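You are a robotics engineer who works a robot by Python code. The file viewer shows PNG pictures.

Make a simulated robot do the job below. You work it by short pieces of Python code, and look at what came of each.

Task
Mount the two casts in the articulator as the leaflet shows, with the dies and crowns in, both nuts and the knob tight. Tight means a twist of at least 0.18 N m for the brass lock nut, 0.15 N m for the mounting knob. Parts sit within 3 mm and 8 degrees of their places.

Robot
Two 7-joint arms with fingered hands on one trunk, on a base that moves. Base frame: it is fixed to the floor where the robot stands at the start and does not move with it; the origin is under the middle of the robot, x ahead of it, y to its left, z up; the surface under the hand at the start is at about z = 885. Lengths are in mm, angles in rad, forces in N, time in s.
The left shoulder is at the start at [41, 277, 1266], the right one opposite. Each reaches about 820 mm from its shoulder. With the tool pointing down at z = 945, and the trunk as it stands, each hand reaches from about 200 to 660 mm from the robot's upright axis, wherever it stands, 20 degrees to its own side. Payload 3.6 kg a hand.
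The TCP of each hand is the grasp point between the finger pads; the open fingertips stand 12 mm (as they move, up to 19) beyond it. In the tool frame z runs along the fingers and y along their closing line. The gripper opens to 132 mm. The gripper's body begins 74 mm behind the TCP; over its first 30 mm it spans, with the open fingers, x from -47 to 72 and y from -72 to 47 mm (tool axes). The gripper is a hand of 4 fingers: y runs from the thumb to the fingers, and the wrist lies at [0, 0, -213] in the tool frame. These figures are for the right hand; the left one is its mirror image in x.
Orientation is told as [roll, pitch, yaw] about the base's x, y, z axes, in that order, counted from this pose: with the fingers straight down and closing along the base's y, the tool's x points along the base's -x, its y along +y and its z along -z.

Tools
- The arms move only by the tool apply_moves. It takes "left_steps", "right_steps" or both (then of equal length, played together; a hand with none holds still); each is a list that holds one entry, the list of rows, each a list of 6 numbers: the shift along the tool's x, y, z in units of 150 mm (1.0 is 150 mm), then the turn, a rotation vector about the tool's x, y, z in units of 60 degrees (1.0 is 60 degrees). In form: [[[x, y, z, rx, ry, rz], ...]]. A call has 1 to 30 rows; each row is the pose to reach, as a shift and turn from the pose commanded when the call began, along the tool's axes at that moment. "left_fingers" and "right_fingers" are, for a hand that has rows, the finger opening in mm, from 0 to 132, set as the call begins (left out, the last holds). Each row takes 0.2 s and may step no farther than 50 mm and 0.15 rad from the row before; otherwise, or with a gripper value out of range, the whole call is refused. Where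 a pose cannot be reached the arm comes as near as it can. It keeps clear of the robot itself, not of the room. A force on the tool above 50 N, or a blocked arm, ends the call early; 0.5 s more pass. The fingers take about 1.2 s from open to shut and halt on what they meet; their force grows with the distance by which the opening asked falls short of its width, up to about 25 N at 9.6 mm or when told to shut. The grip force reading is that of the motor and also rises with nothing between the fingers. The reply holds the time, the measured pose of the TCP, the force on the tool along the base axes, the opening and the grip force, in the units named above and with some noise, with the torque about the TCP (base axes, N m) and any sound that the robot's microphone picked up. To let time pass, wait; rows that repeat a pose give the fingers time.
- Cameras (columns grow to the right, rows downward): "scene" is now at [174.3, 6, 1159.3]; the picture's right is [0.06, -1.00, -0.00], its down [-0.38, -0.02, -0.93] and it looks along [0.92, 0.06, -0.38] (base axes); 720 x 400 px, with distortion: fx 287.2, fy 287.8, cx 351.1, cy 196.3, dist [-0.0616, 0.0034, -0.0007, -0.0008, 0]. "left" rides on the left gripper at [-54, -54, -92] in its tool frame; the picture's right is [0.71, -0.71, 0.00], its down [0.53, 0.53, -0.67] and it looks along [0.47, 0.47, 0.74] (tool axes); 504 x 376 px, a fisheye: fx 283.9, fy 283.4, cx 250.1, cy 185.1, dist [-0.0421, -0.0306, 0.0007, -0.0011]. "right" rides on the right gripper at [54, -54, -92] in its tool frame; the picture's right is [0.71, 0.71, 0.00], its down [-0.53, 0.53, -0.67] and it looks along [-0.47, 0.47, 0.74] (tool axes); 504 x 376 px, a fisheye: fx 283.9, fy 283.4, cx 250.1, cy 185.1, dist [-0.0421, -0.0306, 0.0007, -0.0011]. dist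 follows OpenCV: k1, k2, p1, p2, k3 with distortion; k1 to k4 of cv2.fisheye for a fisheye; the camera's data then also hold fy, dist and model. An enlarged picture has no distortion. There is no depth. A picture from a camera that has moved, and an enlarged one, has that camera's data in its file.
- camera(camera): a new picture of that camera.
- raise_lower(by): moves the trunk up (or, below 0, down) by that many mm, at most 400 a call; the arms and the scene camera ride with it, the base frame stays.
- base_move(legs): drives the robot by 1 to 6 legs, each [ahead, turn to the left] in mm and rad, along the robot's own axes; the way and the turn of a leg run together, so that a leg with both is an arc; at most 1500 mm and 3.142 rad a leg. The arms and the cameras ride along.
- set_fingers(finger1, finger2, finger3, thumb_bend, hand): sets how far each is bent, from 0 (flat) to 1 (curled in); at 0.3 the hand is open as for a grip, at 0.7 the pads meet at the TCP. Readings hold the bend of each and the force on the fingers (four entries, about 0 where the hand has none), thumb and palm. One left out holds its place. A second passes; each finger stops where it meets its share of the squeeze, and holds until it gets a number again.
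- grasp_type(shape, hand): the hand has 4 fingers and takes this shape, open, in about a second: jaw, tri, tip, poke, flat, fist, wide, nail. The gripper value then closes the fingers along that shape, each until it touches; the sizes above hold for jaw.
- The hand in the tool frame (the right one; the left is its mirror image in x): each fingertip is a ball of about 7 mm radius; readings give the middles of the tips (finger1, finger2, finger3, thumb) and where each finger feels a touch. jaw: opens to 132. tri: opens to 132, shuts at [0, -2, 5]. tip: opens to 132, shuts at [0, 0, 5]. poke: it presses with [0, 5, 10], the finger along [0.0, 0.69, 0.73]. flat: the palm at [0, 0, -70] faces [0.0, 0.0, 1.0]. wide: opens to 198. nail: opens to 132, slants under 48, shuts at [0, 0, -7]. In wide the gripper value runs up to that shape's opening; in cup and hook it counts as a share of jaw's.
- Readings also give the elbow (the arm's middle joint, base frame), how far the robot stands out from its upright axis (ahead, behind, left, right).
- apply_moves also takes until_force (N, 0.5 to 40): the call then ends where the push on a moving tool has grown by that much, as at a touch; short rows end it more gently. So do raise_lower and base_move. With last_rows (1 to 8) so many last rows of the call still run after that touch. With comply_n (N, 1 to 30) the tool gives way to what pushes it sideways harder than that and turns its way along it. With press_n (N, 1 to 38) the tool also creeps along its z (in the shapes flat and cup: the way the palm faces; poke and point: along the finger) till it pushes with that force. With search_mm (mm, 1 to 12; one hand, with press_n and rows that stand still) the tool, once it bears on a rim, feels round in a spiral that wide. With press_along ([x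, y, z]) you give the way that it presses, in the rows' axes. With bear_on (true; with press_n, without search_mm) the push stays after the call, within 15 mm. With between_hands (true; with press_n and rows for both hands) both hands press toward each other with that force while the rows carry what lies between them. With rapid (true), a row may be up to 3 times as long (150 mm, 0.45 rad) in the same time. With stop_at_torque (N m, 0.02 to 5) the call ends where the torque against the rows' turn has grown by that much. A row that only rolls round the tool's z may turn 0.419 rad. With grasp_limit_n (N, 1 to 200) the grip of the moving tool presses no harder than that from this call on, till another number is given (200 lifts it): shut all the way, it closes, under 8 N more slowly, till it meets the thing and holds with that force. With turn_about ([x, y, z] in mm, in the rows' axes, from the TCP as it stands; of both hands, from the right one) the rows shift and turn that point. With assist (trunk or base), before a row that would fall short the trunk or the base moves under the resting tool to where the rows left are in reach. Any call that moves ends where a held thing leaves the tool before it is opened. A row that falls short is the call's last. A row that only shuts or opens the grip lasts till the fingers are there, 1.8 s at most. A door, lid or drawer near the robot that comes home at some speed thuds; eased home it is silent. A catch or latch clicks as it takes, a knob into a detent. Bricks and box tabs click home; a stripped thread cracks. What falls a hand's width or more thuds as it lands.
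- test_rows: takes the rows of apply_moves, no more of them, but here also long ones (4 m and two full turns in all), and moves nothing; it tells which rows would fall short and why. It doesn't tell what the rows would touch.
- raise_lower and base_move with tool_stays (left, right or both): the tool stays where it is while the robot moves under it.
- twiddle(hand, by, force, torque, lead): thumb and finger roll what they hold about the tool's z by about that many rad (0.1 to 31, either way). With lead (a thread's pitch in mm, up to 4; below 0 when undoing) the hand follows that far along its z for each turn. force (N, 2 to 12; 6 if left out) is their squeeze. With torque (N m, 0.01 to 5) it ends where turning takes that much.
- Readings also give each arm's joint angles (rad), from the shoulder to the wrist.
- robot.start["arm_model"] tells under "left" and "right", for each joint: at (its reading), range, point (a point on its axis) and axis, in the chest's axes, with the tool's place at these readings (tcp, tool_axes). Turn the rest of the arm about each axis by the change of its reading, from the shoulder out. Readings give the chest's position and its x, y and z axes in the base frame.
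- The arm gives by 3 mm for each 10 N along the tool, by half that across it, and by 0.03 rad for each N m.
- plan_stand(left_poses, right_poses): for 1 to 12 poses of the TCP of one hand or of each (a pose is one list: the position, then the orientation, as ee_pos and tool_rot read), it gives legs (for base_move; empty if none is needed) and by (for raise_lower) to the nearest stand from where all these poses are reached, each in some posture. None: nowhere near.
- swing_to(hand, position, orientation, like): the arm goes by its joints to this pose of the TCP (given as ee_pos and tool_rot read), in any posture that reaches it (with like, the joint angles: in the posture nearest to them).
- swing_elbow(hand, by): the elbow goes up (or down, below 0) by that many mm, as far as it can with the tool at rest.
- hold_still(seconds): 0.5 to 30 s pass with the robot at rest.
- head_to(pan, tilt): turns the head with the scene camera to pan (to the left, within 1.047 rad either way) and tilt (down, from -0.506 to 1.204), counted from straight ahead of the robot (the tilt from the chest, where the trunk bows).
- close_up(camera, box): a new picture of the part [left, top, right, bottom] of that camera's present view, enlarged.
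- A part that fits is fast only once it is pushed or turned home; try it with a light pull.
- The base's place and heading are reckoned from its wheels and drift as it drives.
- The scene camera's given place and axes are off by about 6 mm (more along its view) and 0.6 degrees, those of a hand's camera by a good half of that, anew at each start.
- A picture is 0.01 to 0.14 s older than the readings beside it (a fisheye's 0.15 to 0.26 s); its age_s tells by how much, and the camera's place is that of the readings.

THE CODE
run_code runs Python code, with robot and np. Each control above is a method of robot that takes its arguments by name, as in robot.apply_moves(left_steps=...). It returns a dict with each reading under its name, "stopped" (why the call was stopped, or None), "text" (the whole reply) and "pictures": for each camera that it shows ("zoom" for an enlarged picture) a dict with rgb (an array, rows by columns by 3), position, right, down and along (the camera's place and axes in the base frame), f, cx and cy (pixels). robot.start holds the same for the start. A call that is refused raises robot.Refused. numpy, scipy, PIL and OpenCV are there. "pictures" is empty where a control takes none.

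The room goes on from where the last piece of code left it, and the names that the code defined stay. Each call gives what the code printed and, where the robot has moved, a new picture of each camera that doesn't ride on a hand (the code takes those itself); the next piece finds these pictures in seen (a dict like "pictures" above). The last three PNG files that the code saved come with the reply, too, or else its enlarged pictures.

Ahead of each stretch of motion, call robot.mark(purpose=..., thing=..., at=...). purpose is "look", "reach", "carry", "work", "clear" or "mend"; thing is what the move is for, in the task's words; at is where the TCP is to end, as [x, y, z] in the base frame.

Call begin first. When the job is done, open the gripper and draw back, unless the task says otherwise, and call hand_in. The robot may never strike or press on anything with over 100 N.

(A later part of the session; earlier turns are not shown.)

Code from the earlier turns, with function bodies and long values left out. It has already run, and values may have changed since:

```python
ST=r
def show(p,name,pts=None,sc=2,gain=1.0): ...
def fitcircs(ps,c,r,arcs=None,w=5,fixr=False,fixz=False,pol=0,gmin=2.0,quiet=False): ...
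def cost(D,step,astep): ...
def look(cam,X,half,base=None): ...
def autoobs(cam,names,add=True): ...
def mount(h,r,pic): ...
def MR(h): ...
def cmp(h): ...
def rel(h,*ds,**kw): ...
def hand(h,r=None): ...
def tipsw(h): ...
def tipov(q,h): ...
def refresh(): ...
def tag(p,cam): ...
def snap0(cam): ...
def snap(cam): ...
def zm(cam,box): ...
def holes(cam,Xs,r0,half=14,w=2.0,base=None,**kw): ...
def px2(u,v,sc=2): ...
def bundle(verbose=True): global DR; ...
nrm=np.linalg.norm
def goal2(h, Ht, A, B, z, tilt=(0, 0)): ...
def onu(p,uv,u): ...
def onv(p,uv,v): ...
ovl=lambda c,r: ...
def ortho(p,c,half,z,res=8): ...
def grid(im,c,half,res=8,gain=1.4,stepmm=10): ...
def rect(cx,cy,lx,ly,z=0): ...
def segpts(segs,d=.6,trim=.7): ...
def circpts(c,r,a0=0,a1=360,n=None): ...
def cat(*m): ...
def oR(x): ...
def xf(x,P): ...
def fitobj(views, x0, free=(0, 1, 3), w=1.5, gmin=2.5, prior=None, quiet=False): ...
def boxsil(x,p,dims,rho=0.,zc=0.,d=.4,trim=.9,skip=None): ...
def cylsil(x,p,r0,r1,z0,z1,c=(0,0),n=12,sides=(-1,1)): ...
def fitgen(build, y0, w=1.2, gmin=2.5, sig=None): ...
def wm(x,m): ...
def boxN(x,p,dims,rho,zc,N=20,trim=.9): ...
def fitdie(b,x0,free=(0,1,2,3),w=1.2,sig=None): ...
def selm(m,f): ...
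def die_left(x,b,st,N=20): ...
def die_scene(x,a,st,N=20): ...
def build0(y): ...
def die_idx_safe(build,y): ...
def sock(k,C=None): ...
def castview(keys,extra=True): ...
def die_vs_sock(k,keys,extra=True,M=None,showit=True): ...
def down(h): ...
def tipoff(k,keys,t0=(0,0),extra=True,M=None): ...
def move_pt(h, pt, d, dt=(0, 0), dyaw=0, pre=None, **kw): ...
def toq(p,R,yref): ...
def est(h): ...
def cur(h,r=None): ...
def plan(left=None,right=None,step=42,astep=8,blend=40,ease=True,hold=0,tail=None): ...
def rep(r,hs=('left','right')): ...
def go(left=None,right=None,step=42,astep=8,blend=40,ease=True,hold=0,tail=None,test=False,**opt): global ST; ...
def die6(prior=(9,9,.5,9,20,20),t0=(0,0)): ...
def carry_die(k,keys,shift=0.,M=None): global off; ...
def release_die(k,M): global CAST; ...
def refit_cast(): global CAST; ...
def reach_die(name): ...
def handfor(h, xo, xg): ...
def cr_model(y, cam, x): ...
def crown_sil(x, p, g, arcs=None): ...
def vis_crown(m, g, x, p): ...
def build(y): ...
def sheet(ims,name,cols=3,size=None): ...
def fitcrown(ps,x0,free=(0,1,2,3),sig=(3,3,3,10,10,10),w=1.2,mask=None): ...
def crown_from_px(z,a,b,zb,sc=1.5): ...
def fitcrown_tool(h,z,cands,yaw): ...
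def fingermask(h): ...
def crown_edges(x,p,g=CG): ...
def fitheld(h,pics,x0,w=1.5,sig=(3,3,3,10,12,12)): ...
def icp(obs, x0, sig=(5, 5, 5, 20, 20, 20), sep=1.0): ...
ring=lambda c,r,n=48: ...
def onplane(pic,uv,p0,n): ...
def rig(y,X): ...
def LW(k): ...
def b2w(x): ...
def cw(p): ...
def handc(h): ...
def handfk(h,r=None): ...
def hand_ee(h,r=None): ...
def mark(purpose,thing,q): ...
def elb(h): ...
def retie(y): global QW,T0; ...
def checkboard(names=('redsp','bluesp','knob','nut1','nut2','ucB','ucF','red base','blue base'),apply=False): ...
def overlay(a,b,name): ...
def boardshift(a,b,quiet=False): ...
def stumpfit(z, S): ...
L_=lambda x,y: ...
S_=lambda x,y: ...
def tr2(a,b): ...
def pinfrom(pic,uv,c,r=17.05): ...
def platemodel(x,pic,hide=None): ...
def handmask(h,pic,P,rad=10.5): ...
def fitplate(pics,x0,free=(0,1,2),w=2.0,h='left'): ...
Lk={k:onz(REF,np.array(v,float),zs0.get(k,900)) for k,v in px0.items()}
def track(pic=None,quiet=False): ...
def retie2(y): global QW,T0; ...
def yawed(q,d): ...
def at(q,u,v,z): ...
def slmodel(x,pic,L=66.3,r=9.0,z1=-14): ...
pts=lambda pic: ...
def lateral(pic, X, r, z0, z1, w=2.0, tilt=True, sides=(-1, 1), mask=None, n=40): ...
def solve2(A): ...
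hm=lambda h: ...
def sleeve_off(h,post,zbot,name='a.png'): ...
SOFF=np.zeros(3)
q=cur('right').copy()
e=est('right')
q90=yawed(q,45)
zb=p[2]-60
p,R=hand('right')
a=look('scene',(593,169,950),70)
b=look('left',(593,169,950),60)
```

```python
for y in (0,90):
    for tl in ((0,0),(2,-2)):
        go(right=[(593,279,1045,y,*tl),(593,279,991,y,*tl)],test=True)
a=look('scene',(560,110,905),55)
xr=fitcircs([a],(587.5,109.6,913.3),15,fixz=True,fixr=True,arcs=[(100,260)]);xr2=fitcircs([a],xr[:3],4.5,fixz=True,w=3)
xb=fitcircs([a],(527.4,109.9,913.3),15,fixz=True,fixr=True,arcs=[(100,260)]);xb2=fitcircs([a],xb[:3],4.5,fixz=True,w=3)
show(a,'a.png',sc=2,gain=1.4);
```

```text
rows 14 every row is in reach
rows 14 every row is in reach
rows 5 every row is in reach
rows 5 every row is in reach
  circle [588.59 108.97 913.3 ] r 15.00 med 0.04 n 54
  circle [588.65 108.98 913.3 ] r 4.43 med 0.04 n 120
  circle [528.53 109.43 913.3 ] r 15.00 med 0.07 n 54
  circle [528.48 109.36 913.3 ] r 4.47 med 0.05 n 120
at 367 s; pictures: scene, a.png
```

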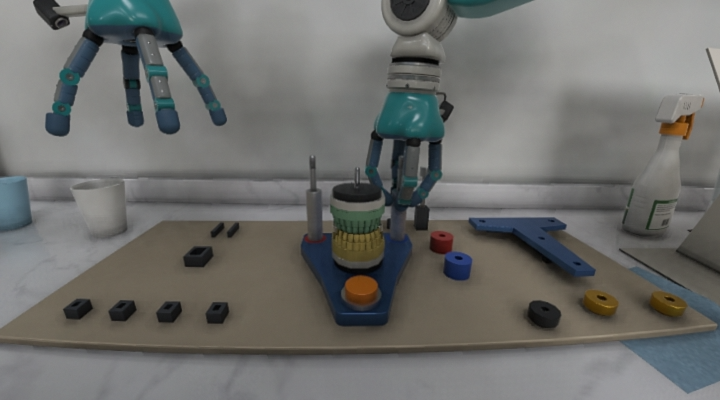

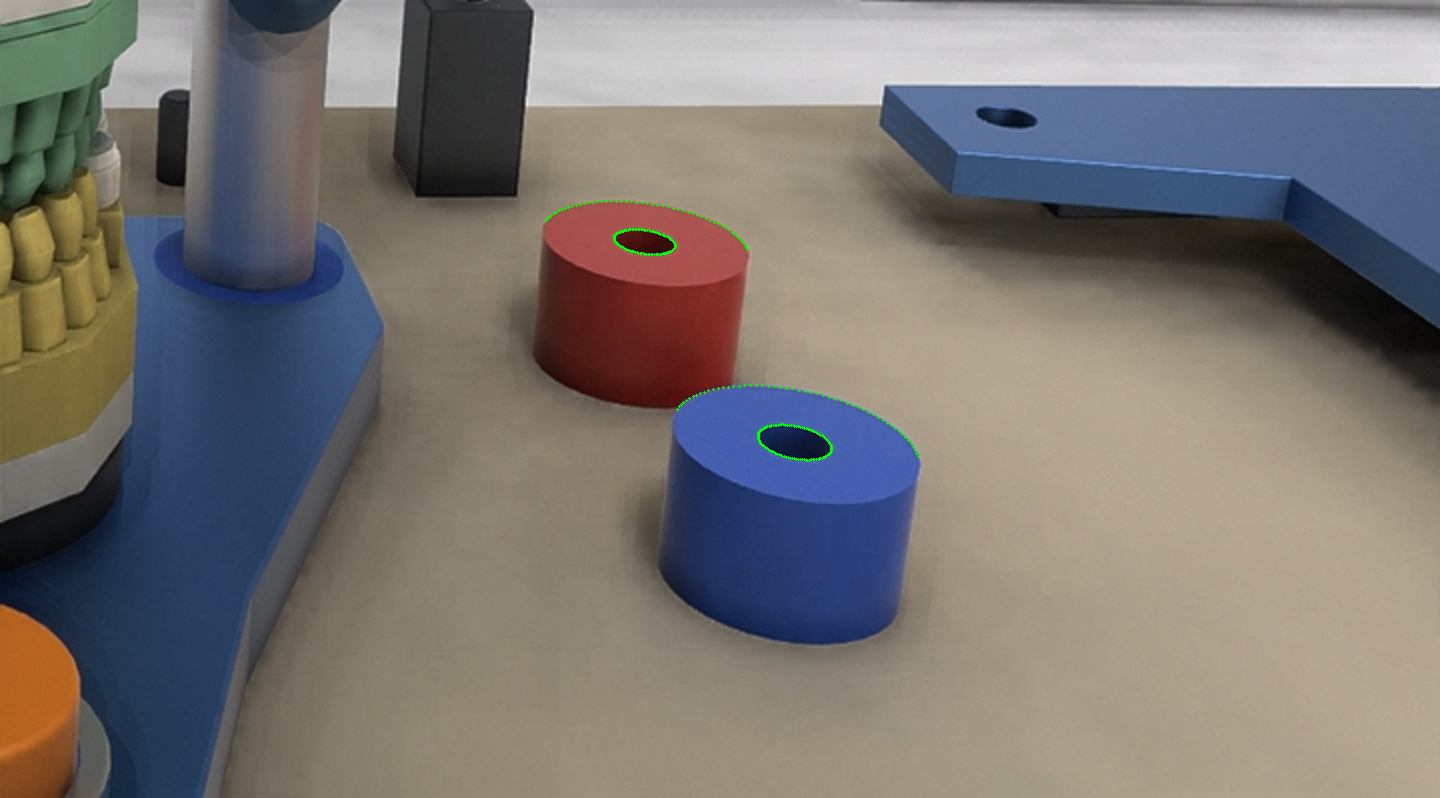

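```python
q=cur('right').copy()
mark('clear','second grey sleeve',(593,169,1042))
r=go(right=[q,at(q,q[0]+.5,q[1]+.8,q[2]+3)],right_fingers=32,hold=1)
mark('reach','red spacer',(588.6,109,913))
r=go(right=[at(q,593.3,170,1047),(591,135,1050,62,1,-.5),(588.9,109,1025,45,0,0),(588.9,109,945,45,0,0)],step=24,blend=18,right_fingers=44,hold=2)
print(elb('right'),tipsw('right').mean(0))
a=look('scene',(588,110,930),70);b=look('right',(588,109,913),35)
x=fitcircs([b],(588.6,109,913.3),4.5,fixz=True,w=6);x=fitcircs([b],x[:3],15,fixz=True,w=3)
sheet([show(a,None,sc=2,gain=1.4),show(b,None,sc=2,gain=1.2)],'a.png',cols=2,size=600)
```

```text
right t=367.6 [593.52 169.26 968.06  90.11   3.21  -1.71] est-cmd [ 0.7   0.24 -0.19  0.03  0.05 -0.01] F [-0.14 -0.33  0.5 ] T [-0.02, -0.004, -0.04] open 25.8 grip 0.1 [0.0, 0.0, 0.0, 0.0, 0.1, 0.0] j [1.288, 1.948, -1.239, -2.143]
  > right_mean force: [0.24, 0.17, 0.13]
right t=371.5 [590.26 108.64 944.8   45.04   0.27  -0.17] est-cmd [ 1.36 -0.36 -0.2   0.04  0.27 -0.17] F [-0.1  -0.53 -0.3 ] T [0.0, 0.0, 0.0] open 42.5 grip 0.0 [0.1, 0.0, 0.1, 0.0, 0.0, 0.1] j [1.384, 1.984, -1.185, -1.417]
[ 406.92  -95.21 1258.  ] [590.47 108.86 939.7 ]
  circle [589.3  108.33 913.3 ] r 4.49 med 0.07 n 120
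  circle [589.33 108.32 913.3 ] r 14.86 med 0.10 n 115
at 374 s; pictures: scene, a.png
```

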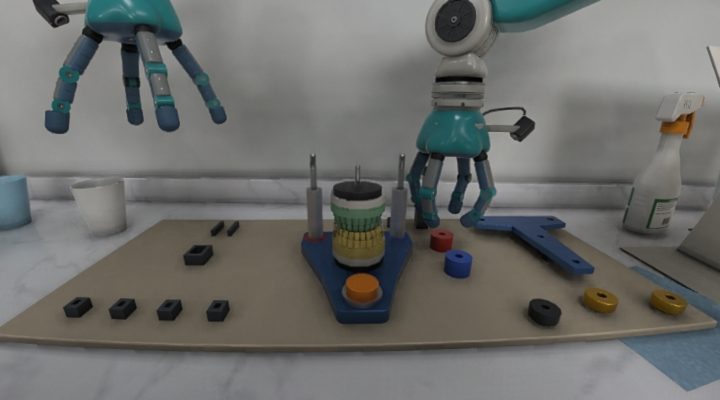

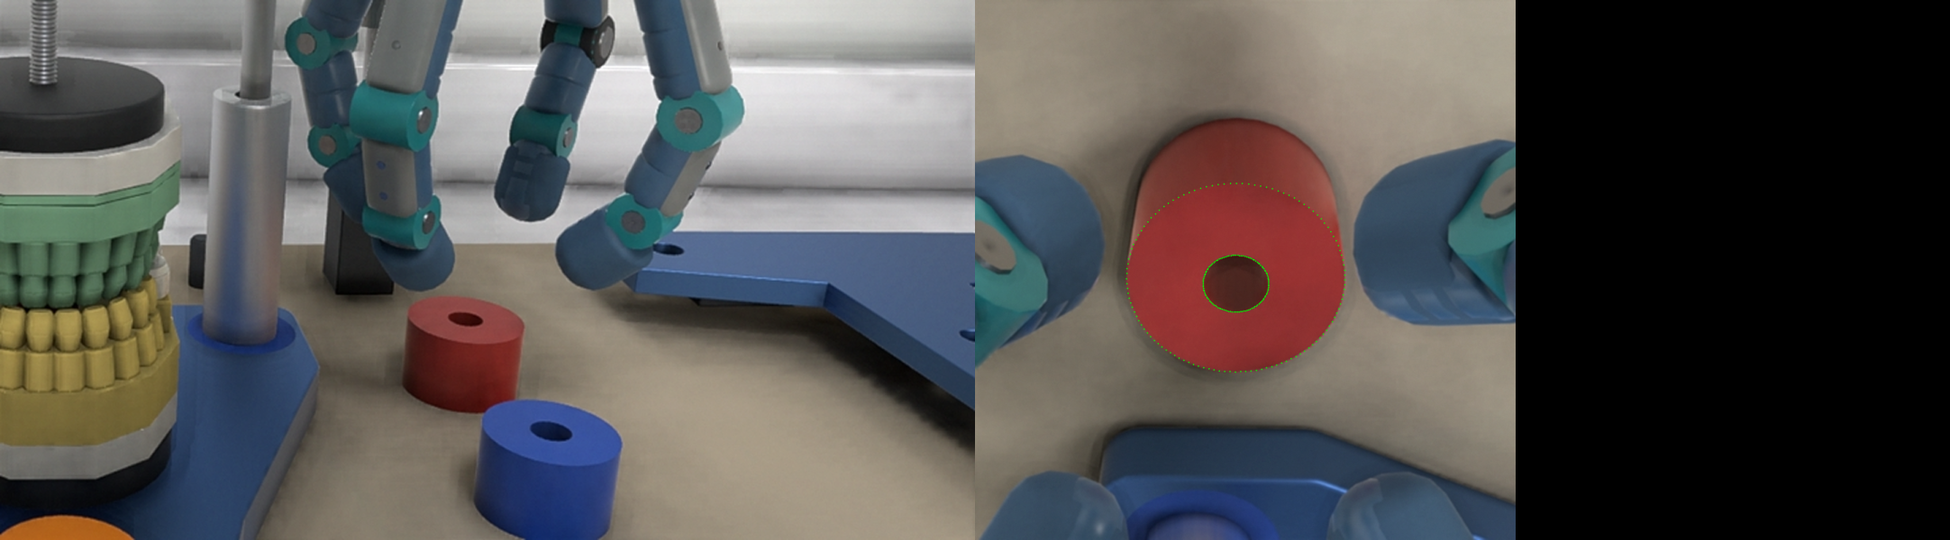

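```python
r=go(right=[(588.4,108.7,911.5,45,-.2,.1)],step=14,hold=1)
r=rel('right',(0,0,0),right_fingers=0,grasp_limit_n=10,hold=4)
zg=hand('right')[0][2];print('TCP above spacer bottom',zg-893.3)
a=look('scene',(588,110,920),50);b=look('right',(588,109,913),35)
sheet([show(a,None,sc=2,gain=1.4),show(b,None,sc=2,gain=1.2)],'a.png',cols=2,size=600)
track()
```

```text
right t=379.1 [590.82 107.82 911.63  45.01  -0.31  -0.01] est-cmd [ 2.42 -0.88  0.13  0.01 -0.11 -0.11] F [ 0.06 -0.29 -0.1 ] T [-0.004, 0.02, -0.04] open 42.5 grip 0.2 [0.0, 0.1, 0.1, 0.0, 0.1, 0.0] j [1.363, 1.962, -1.133, -1.414]
  > right_mean force: [0.05, -0.14, 0.22]
  > right_touch: [[15.3, 1.5, 4.2], [0.5, 16.9, 6.7], [-14.9, 1.4, 5.4], [-0.3, -13.7, 5.4]]
right t=382.2 [591.02 107.95 911.63  45.01  -0.28  -0.04] est-cmd [ 2.62 -0.75  0.13  0.01 -0.08 -0.14] F [ 0.52  1.01 -0.1 ] T [-0.004, 0.02, -0.03] open 23.9 grip 10.0 [8.1, 10.8, 8.5, 0.0, 9.8, 0.0] j [1.363, 1.962, -1.131, -1.414]
TCP above spacer bottom 18.33075736295916
board step [ 1.12 -2.18  0.21] 11 total [17.37 -5.23] 2.76 deg
at 387 s; pictures: scene, a.png
```

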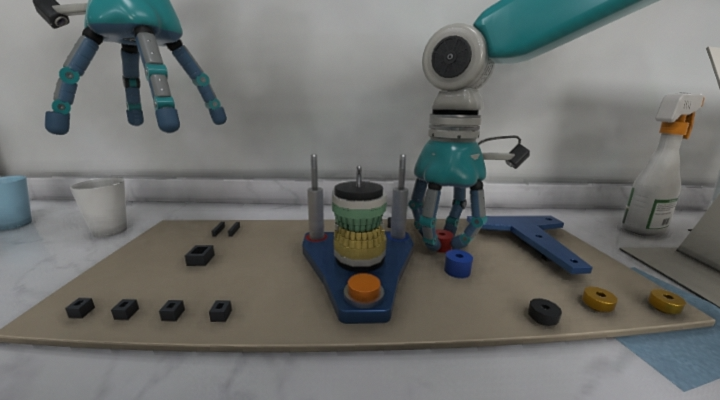

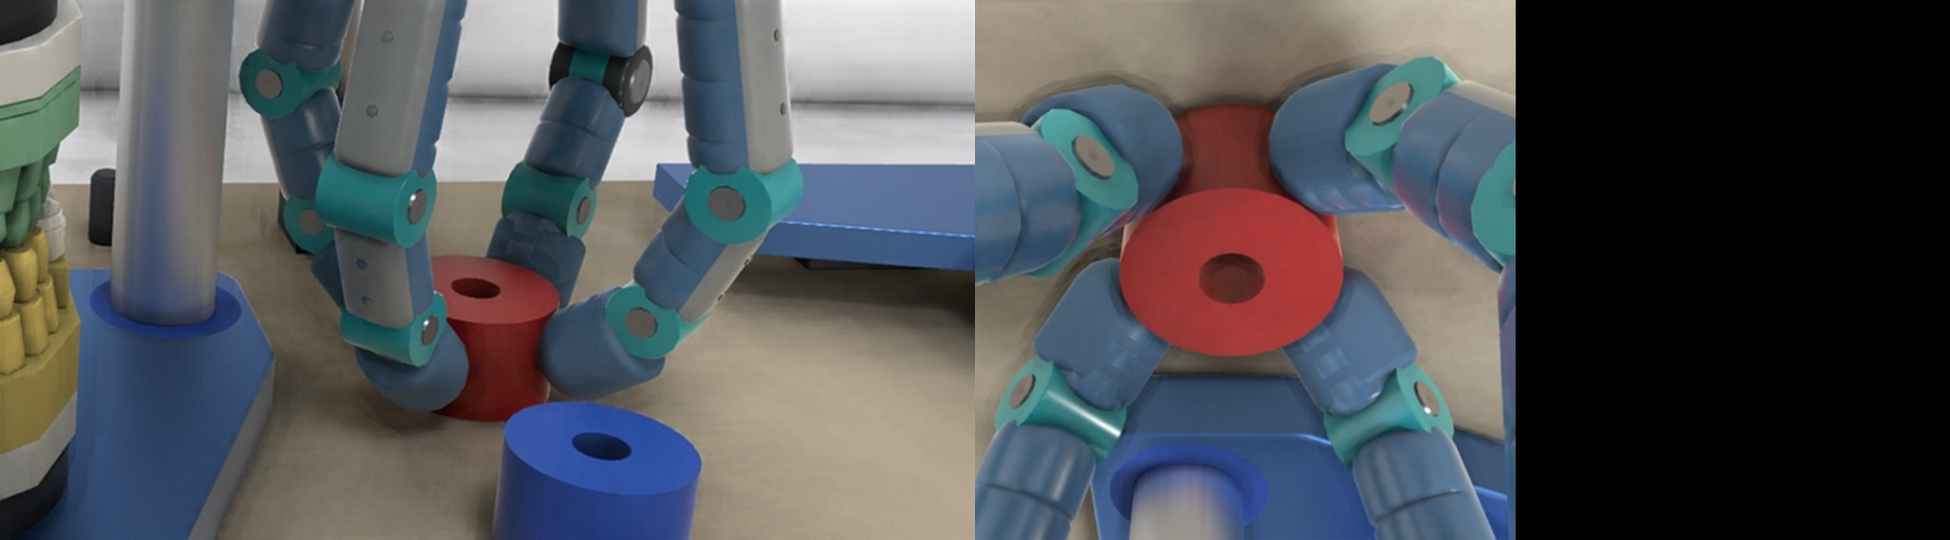

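```python
q=cur('right').copy();e=est('right')
mark('carry','red spacer',(593.3,279,992))
r=go(right=[at(q,q[0],q[1]-2,1035),(591,140,1058,52,0,0),(592.5,250,1058,85,0,0),(593.3,280,1045,90,0,0)],step=30,blend=18,hold=2)
sc=snap('scene');p,R=hand('right')
a=look('scene',(593,279,1025),35);b=look('right',(593,279,1030),35)
t=robot.hold_still if False else None
print(ST['text'].split('\n')[0][:200])
sheet([show(a,None,sc=2,gain=1.4),show(b,None,sc=2,gain=1.2)],'a.png',cols=2,size=700)
```

```text
> right_mean force: [0.16, 0.04, 0.02]
  > right_touch: [[15.2, 1.9, 4.7], [0.4, 17.1, 4.5], [-15.1, 1.3, 5.4], [-0.2, -12.6, 4.5]]
right t=390.4 [ 594.36  282.23 1045.03   89.95   -0.13   -0.26] est-cmd [ 1.06  2.23  0.03 -0.05 -0.13 -0.26] F [ 0.46 -0.83 -1.3 ] T [-0.02, -0.004, 0.04] open 23.1 grip 10.2 [7.9, 11.3, 8.8, 0.0, 8.3, 0.0] j [0.709, 2.03, -1.546, -2.239]
time_s: 390.4
at 393 s; pictures: scene, a.png
```

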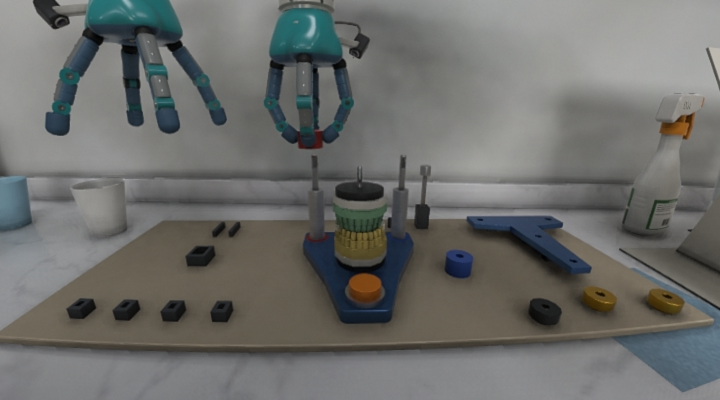

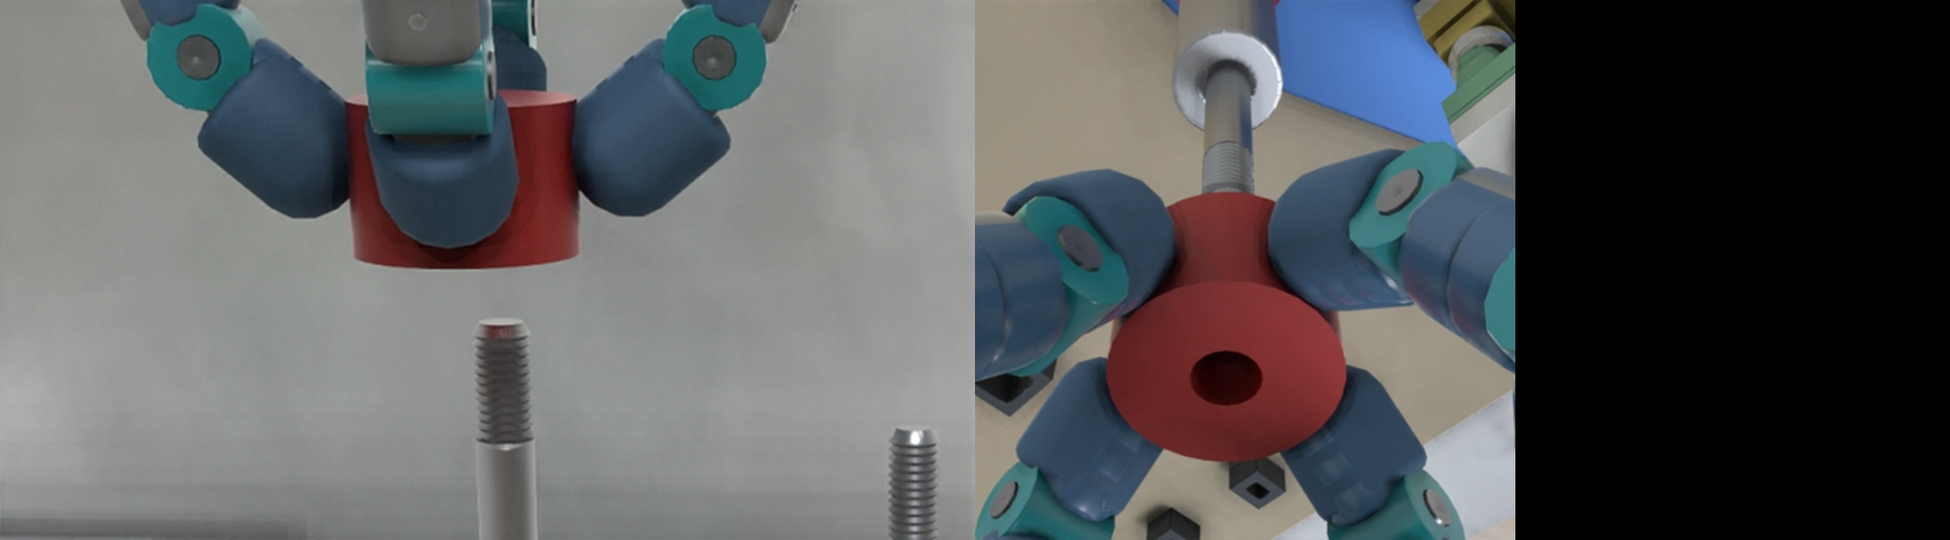

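```python
def ringoff(h,post,zbot,r=15,H=20,rh=4.5,name='a.png',zlo=977,X0=None):
    p,R=hand(h);zs=look('scene',(post[0],post[1],zbot),32);zb=look(h,(post[0],post[1],zbot+6),34)
    Xp=np.array([post[0],post[1],1017.6]);Xs=np.array([p[0],p[1],zbot]) if X0 is None else np.array(X0,float)
    a1=lateral(zs,Xs,r,zbot+1,zbot+6,w=2.5,tilt=False)
    c=fitcircs([zb],Xs+[0,0,H],rh,w=8,fixz=True,fixr=True,quiet=True);c=fitcircs([zb],c[:3],r,w=4,fixr=True)
    d=Xs[:2]-zb['position'][:2];d/=nrm(d);nv=np.array([-d[1],d[0]]);a2=(nv,(c[:2]-Xs[:2])@nv)
    b1=lateral(zs,Xp,3.6,1002,1013,tilt=False,w=2);b2=lateral(zb,Xp,4.0,zlo,998,tilt=False,w=2.5)
    So=Xs[:2]+solve2([a1,a2]);Po=Xp[:2]+solve2([b1,b2]);print('ring-post',So-Po,'ring',So,'post',Po,'hand-cam ring',c[:3])
    sheet([show(zs,None,sc=2,gain=1.4),show(zb,None,sc=2,gain=1.2)],name,cols=2,size=640);return So-Po
track(sc);track()
off=ringoff('right',(593.3,279),hand('right')[0][2]-18.3)
```

```text
board step [ 1.27 -0.46  0.27] 11 total [18.66 -5.63] 3.03 deg
board step [ 0.33 -0.27  0.08] 11 total [19.01 -5.88] 3.11 deg
  fit [-0.09  0.   -0.21] med 0.031 n 83
  circle [ 590.93  283.08 1046.54] r 15.00 med 0.21 n 120
  fit [-1.    0.   -0.37] med 0.052 n 83
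  fit [-1.06  0.    0.02] med 0.019 n 83
ring-post [-3.98  4.13] ring [591.64 282.35] post [595.62 278.22] hand-cam ring [ 590.93  283.08 1046.54]
at 394 s; pictures: a.png
```

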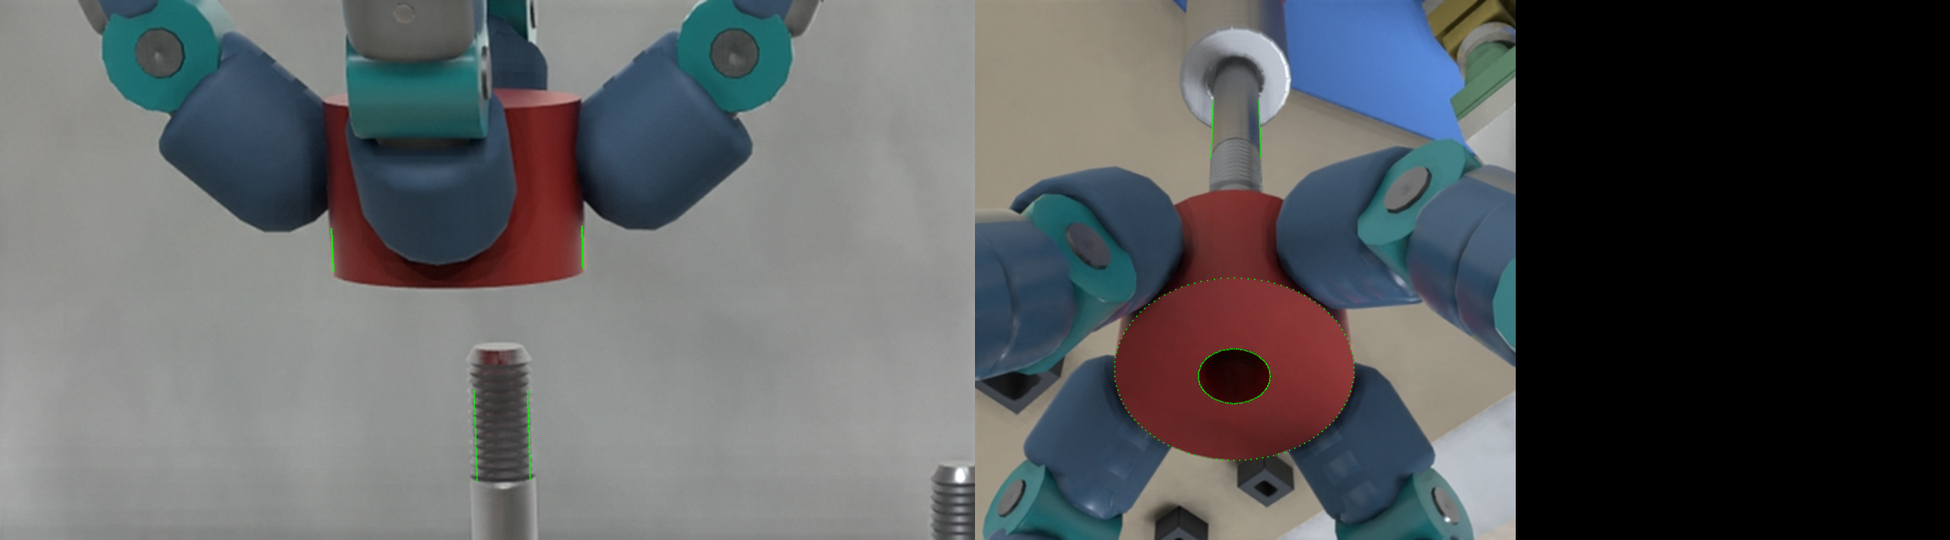

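```python
track()
print(Lk)
zs=look('scene',(560,225,980),75);zl=look('left',(560,225,960),75)
for nm,X,r,z0,z1 in (('red',(593.3,279,1000),4,978,998),('blue',(592.8,169.3,1000),4,978,998),('stud',(533.1,225.3,1000),2.7,996,1010)):
    try:
        a1=lateral(zs,X,r,z0,z1,tilt=False,w=3);a2=lateral(zl,X,r,z0,z1,tilt=False,w=3)
        print(nm,np.array(X[:2])+solve2([a1,a2]))
    except Exception as e: print(nm,e)
sheet([show(zs,None,sc=2,gain=1.4),show(zl,None,sc=2,gain=1.2)],'a.png',cols=2,size=800)
```

```text
board step [-0.03  0.03 -0.01] 11 total [18.98 -5.85] 3.10 deg
{'d1': array([457.13, 489.4 , 900.  ]), 'd2': array([456.7 , 444.03, 900.  ]), 'd3': array([457.03, 400.27, 900.  ]), 'd4': array([458.15, 355.41, 900.  ]), 'bh': array([558.52, 421.05, 900.  ]), 'rails': array([640.77, 419.63, 900.  ]), 'puck': array([464.06, 225.38, 918.  ]), 'front': array([445.25, 225.28, 903.  ]), 'ph': array([661.14, 118.5 , 912.  ]), 'lb': array([576.7 , 289.48, 906.  ]), 'knob': array([447.14,  56.16, 900.  ]), 'n1': array([457.76, -10.91, 900.  ]), 'n2': array([450.59, -81.72, 900.  ])}
  fit [-0.7   0.   -0.09] med 0.205 n 83
  fit [0.09 0.   1.76] med 0.026 n 82
red [593.52 278.32]
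  fit [-0.76 -0.   -0.19] med 0.025 n 83
  fit [-1.31 -0.   -2.13] med 0.232 n 66
blue [591.54 168.79]
  fit [-0.23  0.   -1.23] med 0.032 n 83
  fit [-1.13  0.    0.48] med 0.092 n 57
stud [531.97 225.15]
at 394 s; pictures: a.png
```

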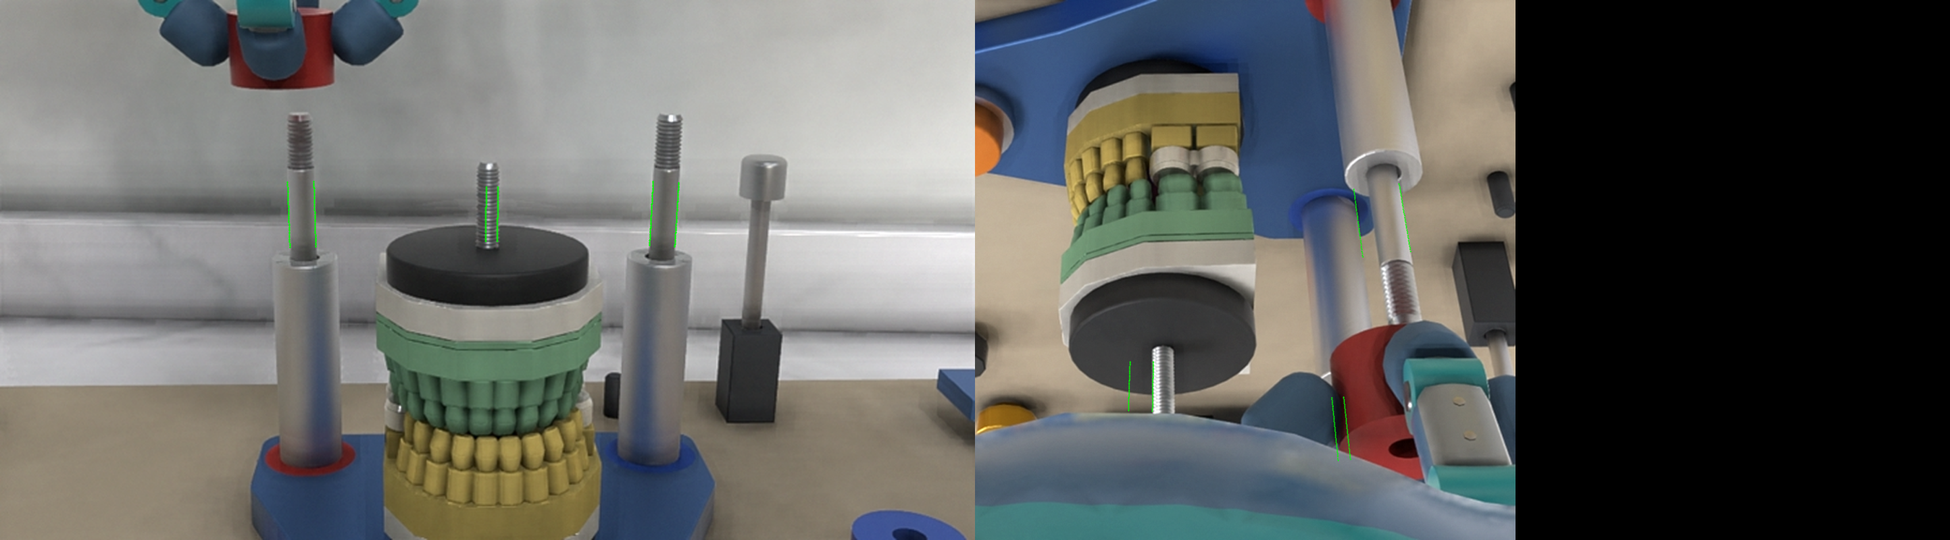

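```python
r=rel('right',(3.9,-4.0,-4),step=3,hold=2)
off=ringoff('right',(595.3,278.3),hand('right')[0][2]-18.3)
```

```text
> right_mean force: [0.1, -0.18, -0.14]
  > right_touch: [[14.4, 2.1, 5.6], [-0.2, 17.9, 5.0], [-15.1, 2.5, 5.4], [0.1, -13.2, 5.1]]
right t=395.4 [ 598.08  277.97 1041.54   89.54   -0.08   -0.23] est-cmd [ 2.13  1.62  0.54 -0.12 -0.08 -0.23] F [-0.12  0.08  0.  ] T [-0.03, -0.005, 0.04] open 23.1 grip 10.0 [7.8, 11.2, 8.8, 0.1, 7.9, 0.0] j [0.691, 2.025, -1.545, -2.255]
  fit [ 0.56  0.   -0.18] med 0.038 n 83
  circle [ 595.9  278.5 1043.1] r 15.00 med 0.21 n 120
  fit [-0.09 -0.   -0.28] med 0.042 n 83
  fit [ 0.02 -0.   -0.04] med 0.018 n 82
ring-post [0.69 0.14] ring [596.05 278.35] post [595.36 278.21] hand-cam ring [ 595.9  278.5 1043.1]
at 395 s; pictures: scene, a.png
```

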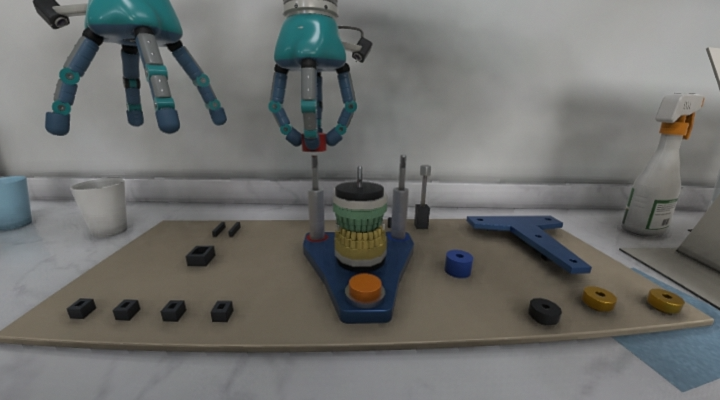

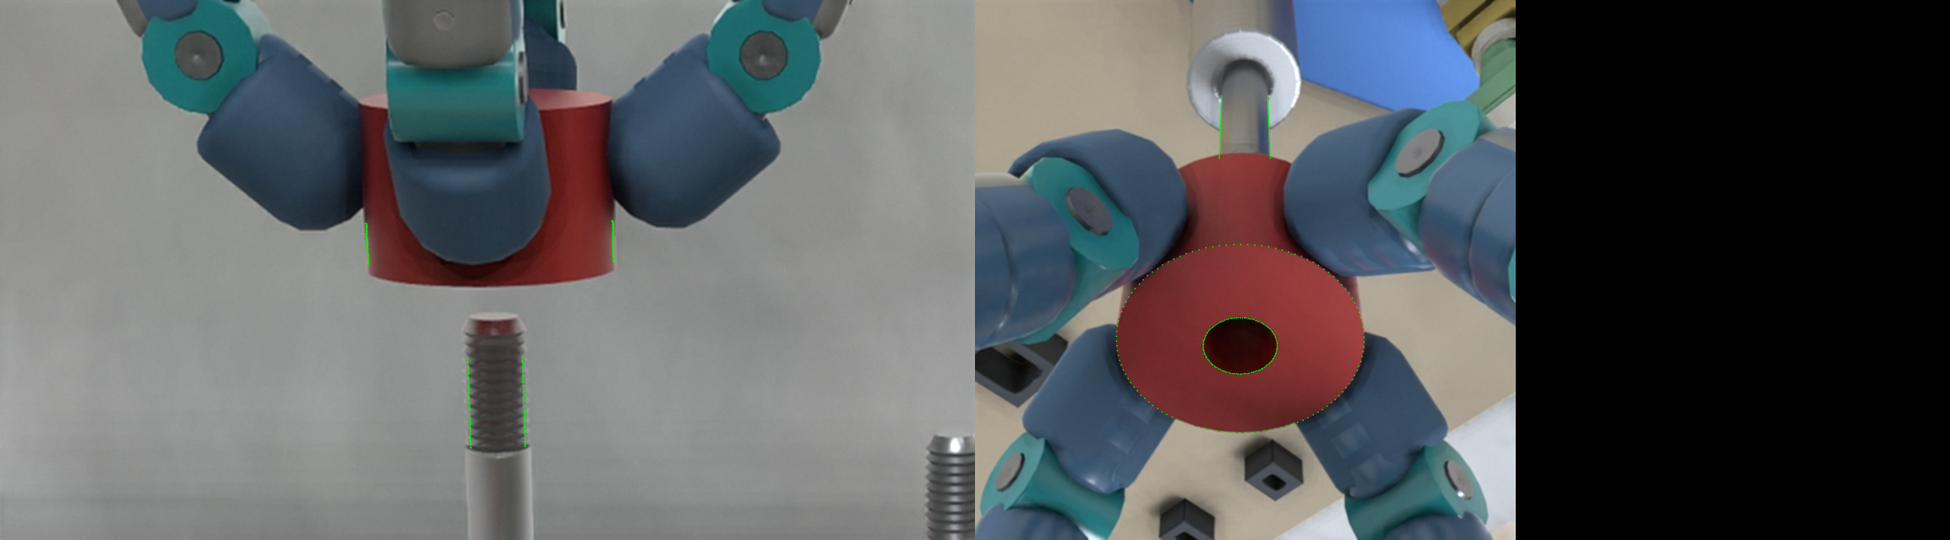

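```python
r=rel('right',(-0.5,0,-2.5),step=3,tail=[2,2,2,3,4,5,5,5,5,5,4,3,2,2,2],until_force=4,comply_n=2)
print('bottom',hand('right')[0][2]-18.3)
a=look('scene',(593,279,990),50);b=look('left',(593,279,980),45)
sheet([show(a,None,sc=2,gain=1.4),show(b,None,sc=2,gain=1.2)],'a.png',cols=2,size=640)
```

```text
STOPPED: stopped in row 16 (right hand): the force on the tool changed by as much as was asked; the commanded pose now lies on the row's line, as far along as the tool got
  > right_touch: [[14.5, 2.2, 4.1], [-0.6, 16.5, 5.4], [-14.2, 0.5, 5.4], [-1.1, -12.7, 4.8]]
right t=399.2 [597.48 277.3  991.6   89.54  -0.08  -0.25] est-cmd [ 2.03  0.94  4.1  -0.12 -0.08 -0.25] F [ 0.45 -0.83  3.1 ] T [0.0, 0.0, 0.0] open 23.7 grip 9.7 [8.5, 12.3, 9.7, 0.0, 10.0, 0.0] j [0.754, 1.963, -1.463, -2.217]
bottom 973.3036094071765
at 399 s; pictures: scene, a.png
```

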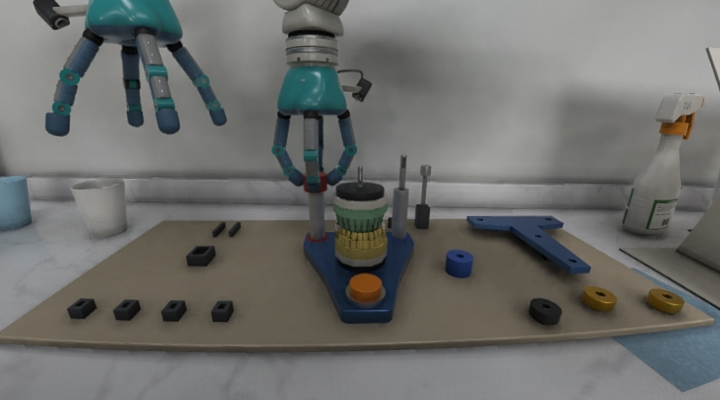

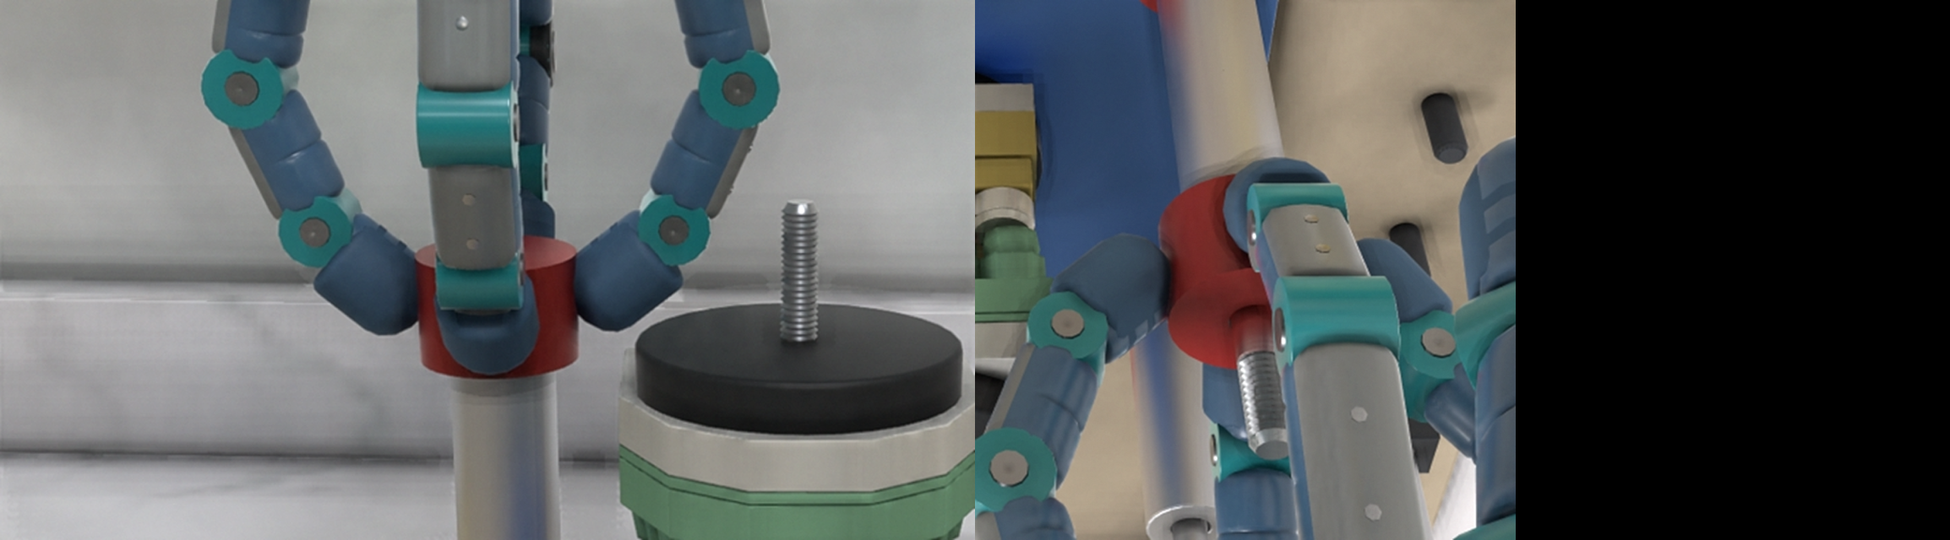

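```python
q=cur('right').copy()
mark('clear','red spacer',(595,278,1045))
r=go(right=[q,at(q,q[0]-1.5,q[1],q[2]+2)],right_fingers=43,hold=1)
mark('reach','blue spacer',(529,109,912))
r=go(right=[at(q,594.5,278,1050),(536,125,1050,90,0,0),(528.5,109.5,1000,90,0,0),(528.5,109.5,945,90,0,0)],step=34,blend=22,hold=2)
sc=snap('scene');a=look('scene',(529,110,930),70);b=look('right',(529,109,913),35)
print(elb('right'),tipsw('right').mean(0))
x=fitcircs([b],(529,109,913.3),4.5,fixz=True,w=10);x=fitcircs([b],x[:3],15,fixz=True,w=3)
sheet([show(a,None,sc=2,gain=1.4),show(b,None,sc=2,gain=1.2)],'a.png',cols=2,size=600)
```

```text
right t=400.1 [596.02 276.99 992.25  89.61  -0.1   -0.22] est-cmd [ 0.05 -0.31 -1.35  0.07 -0.02  0.03] F [ 0.37 -0.34  0.4 ] T [0.023, -0.016, -0.01] open 35.6 grip 0.1 [0.0, 0.0, 0.0, 0.0, 0.1, 0.0] j [0.771, 1.963, -1.463, -2.21]
  > right_mean force: [-0.07, 0.42, -0.02]
right t=402.9 [528.1  108.72 942.7   90.02  -0.     0.09] est-cmd [-0.4  -0.78 -2.3   0.02 -0.    0.09] F [0.28 0.15 0.2 ] T [0.027, -0.036, 0.02] open 42.0 grip 0.0 [0.0, 0.0, 0.1, 0.0, 0.0, 0.0] j [1.677, 1.81, -1.241, -1.984]
[ 392.39 -131.89 1247.7 ] [528.06 109.02 937.5 ]
  circle [528.19 109.62 913.3 ] r 4.48 med 0.05 n 120
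  circle [528.21 109.6  913.3 ] r 14.78 med 0.09 n 120
at 403 s; pictures: scene, a.png
```

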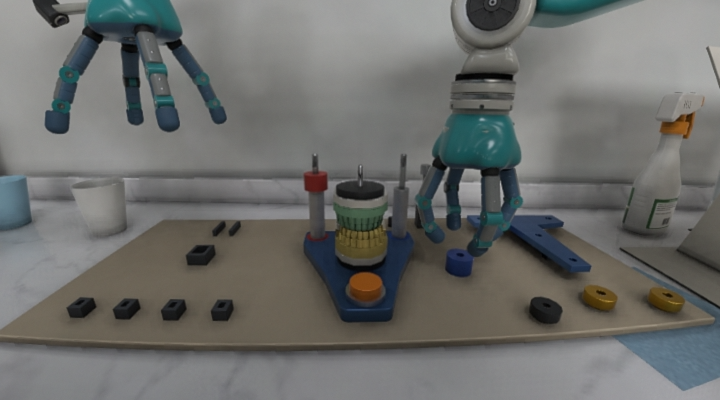

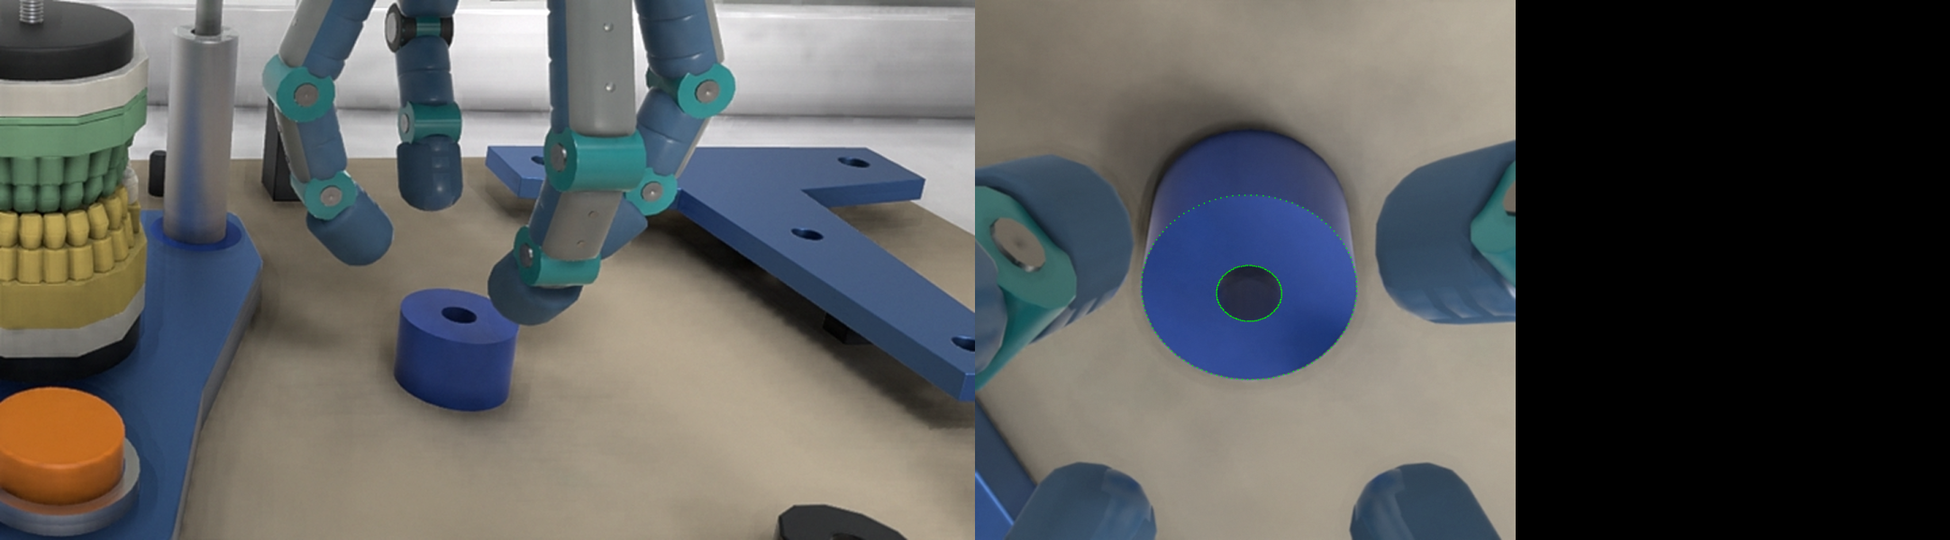

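```python
r=go(right=[(528.5,110.2,913.5,90,0,0)],step=14,hold=1)
r=rel('right',(0,0,0),right_fingers=0,grasp_limit_n=10,hold=4)
HS=hand('right')[0][2]-893.3;print('TCP above spacer bottom',HS)
assert 20<ST['right_opening']<30 if 'right_opening' in ST else True
q=cur('right').copy()
mark('carry','blue spacer',(594,168.6,992))
r=go(right=[at(q,q[0],q[1],1030),(565,140,1056,90,0,0),(594,168.6,1043.5,90,0,0)],step=30,blend=25,hold=2)
off=ringoff('right',(594,168.6),hand('right')[0][2]-HS)
track()
```

```text
right t=404.3 [529.26 109.61 913.22  89.97  -0.05   0.11] est-cmd [ 0.76 -0.59 -0.28 -0.03 -0.05  0.11] F [-0.43  0.13  0.3 ] T [0.026, 0.025, 0.01] open 42.0 grip 0.1 [0.1, 0.0, 0.0, 0.1, 0.0, 0.1] j [1.662, 1.758, -1.203, -1.97]
  > right_mean force: [-0.11, 0.19, -0.08]
  > right_touch: [[14.3, 0.2, 5.0], [0.0, 13.7, 4.3], [-14.2, -0.6, 5.0], [1.3, -16.2, 5.0]]
right t=406.3 [528.88 109.86 912.75  90.05  -0.05   0.14] est-cmd [ 0.38 -0.34 -0.75  0.05 -0.05  0.14] F [-0.18 -0.13  0.  ] T [0.006, 0.021, -0.02] open 24.9 grip 7.5 [6.6, 7.1, 6.2, 0.1, 7.5, 0.1] j [1.662, 1.758, -1.203, -1.97]
TCP above spacer bottom 19.450213088737428
  > right_mean force: [0.4, 0.18, -0.01]
  > right_touch: [[16.7, -0.3, 5.4], [-0.3, 13.9, 5.1], [-13.4, -1.8, 4.7], [0.5, -16.1, 4.5]]
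right t=408.9 [ 593.49  169.04 1043.45   90.11   -0.05    0.07] est-cmd [-0.51  0.44 -0.05  0.11 -0.05  0.07] F [-0.37  0.34  0.1 ] T [-0.004, 0.02, -0.01] open 24.9 grip 6.5 [6.8, 6.8, 5.7, 0.0, 7.1, 0.0] j [1.166, 1.979, -1.484, -2.203]
  fit [-0.65 -0.   -0.28] med 0.029 n 83
  circle [ 594.48  168.37 1044.61] r 15.00 med 0.29 n 117
  fit [-1.    0.   -0.22] med 0.052 n 83
  fit [-0.08  0.    0.02] med 0.037 n 82
ring-post [-0.68  0.83] ring [594.74 168.1 ] post [595.42 167.27] hand-cam ring [ 594.48  168.37 1044.61]
board step [ 0.06 -0.46  0.04] 11 total [19.06 -6.3 ] 3.14 deg
at 409 s; pictures: scene, a.png
```

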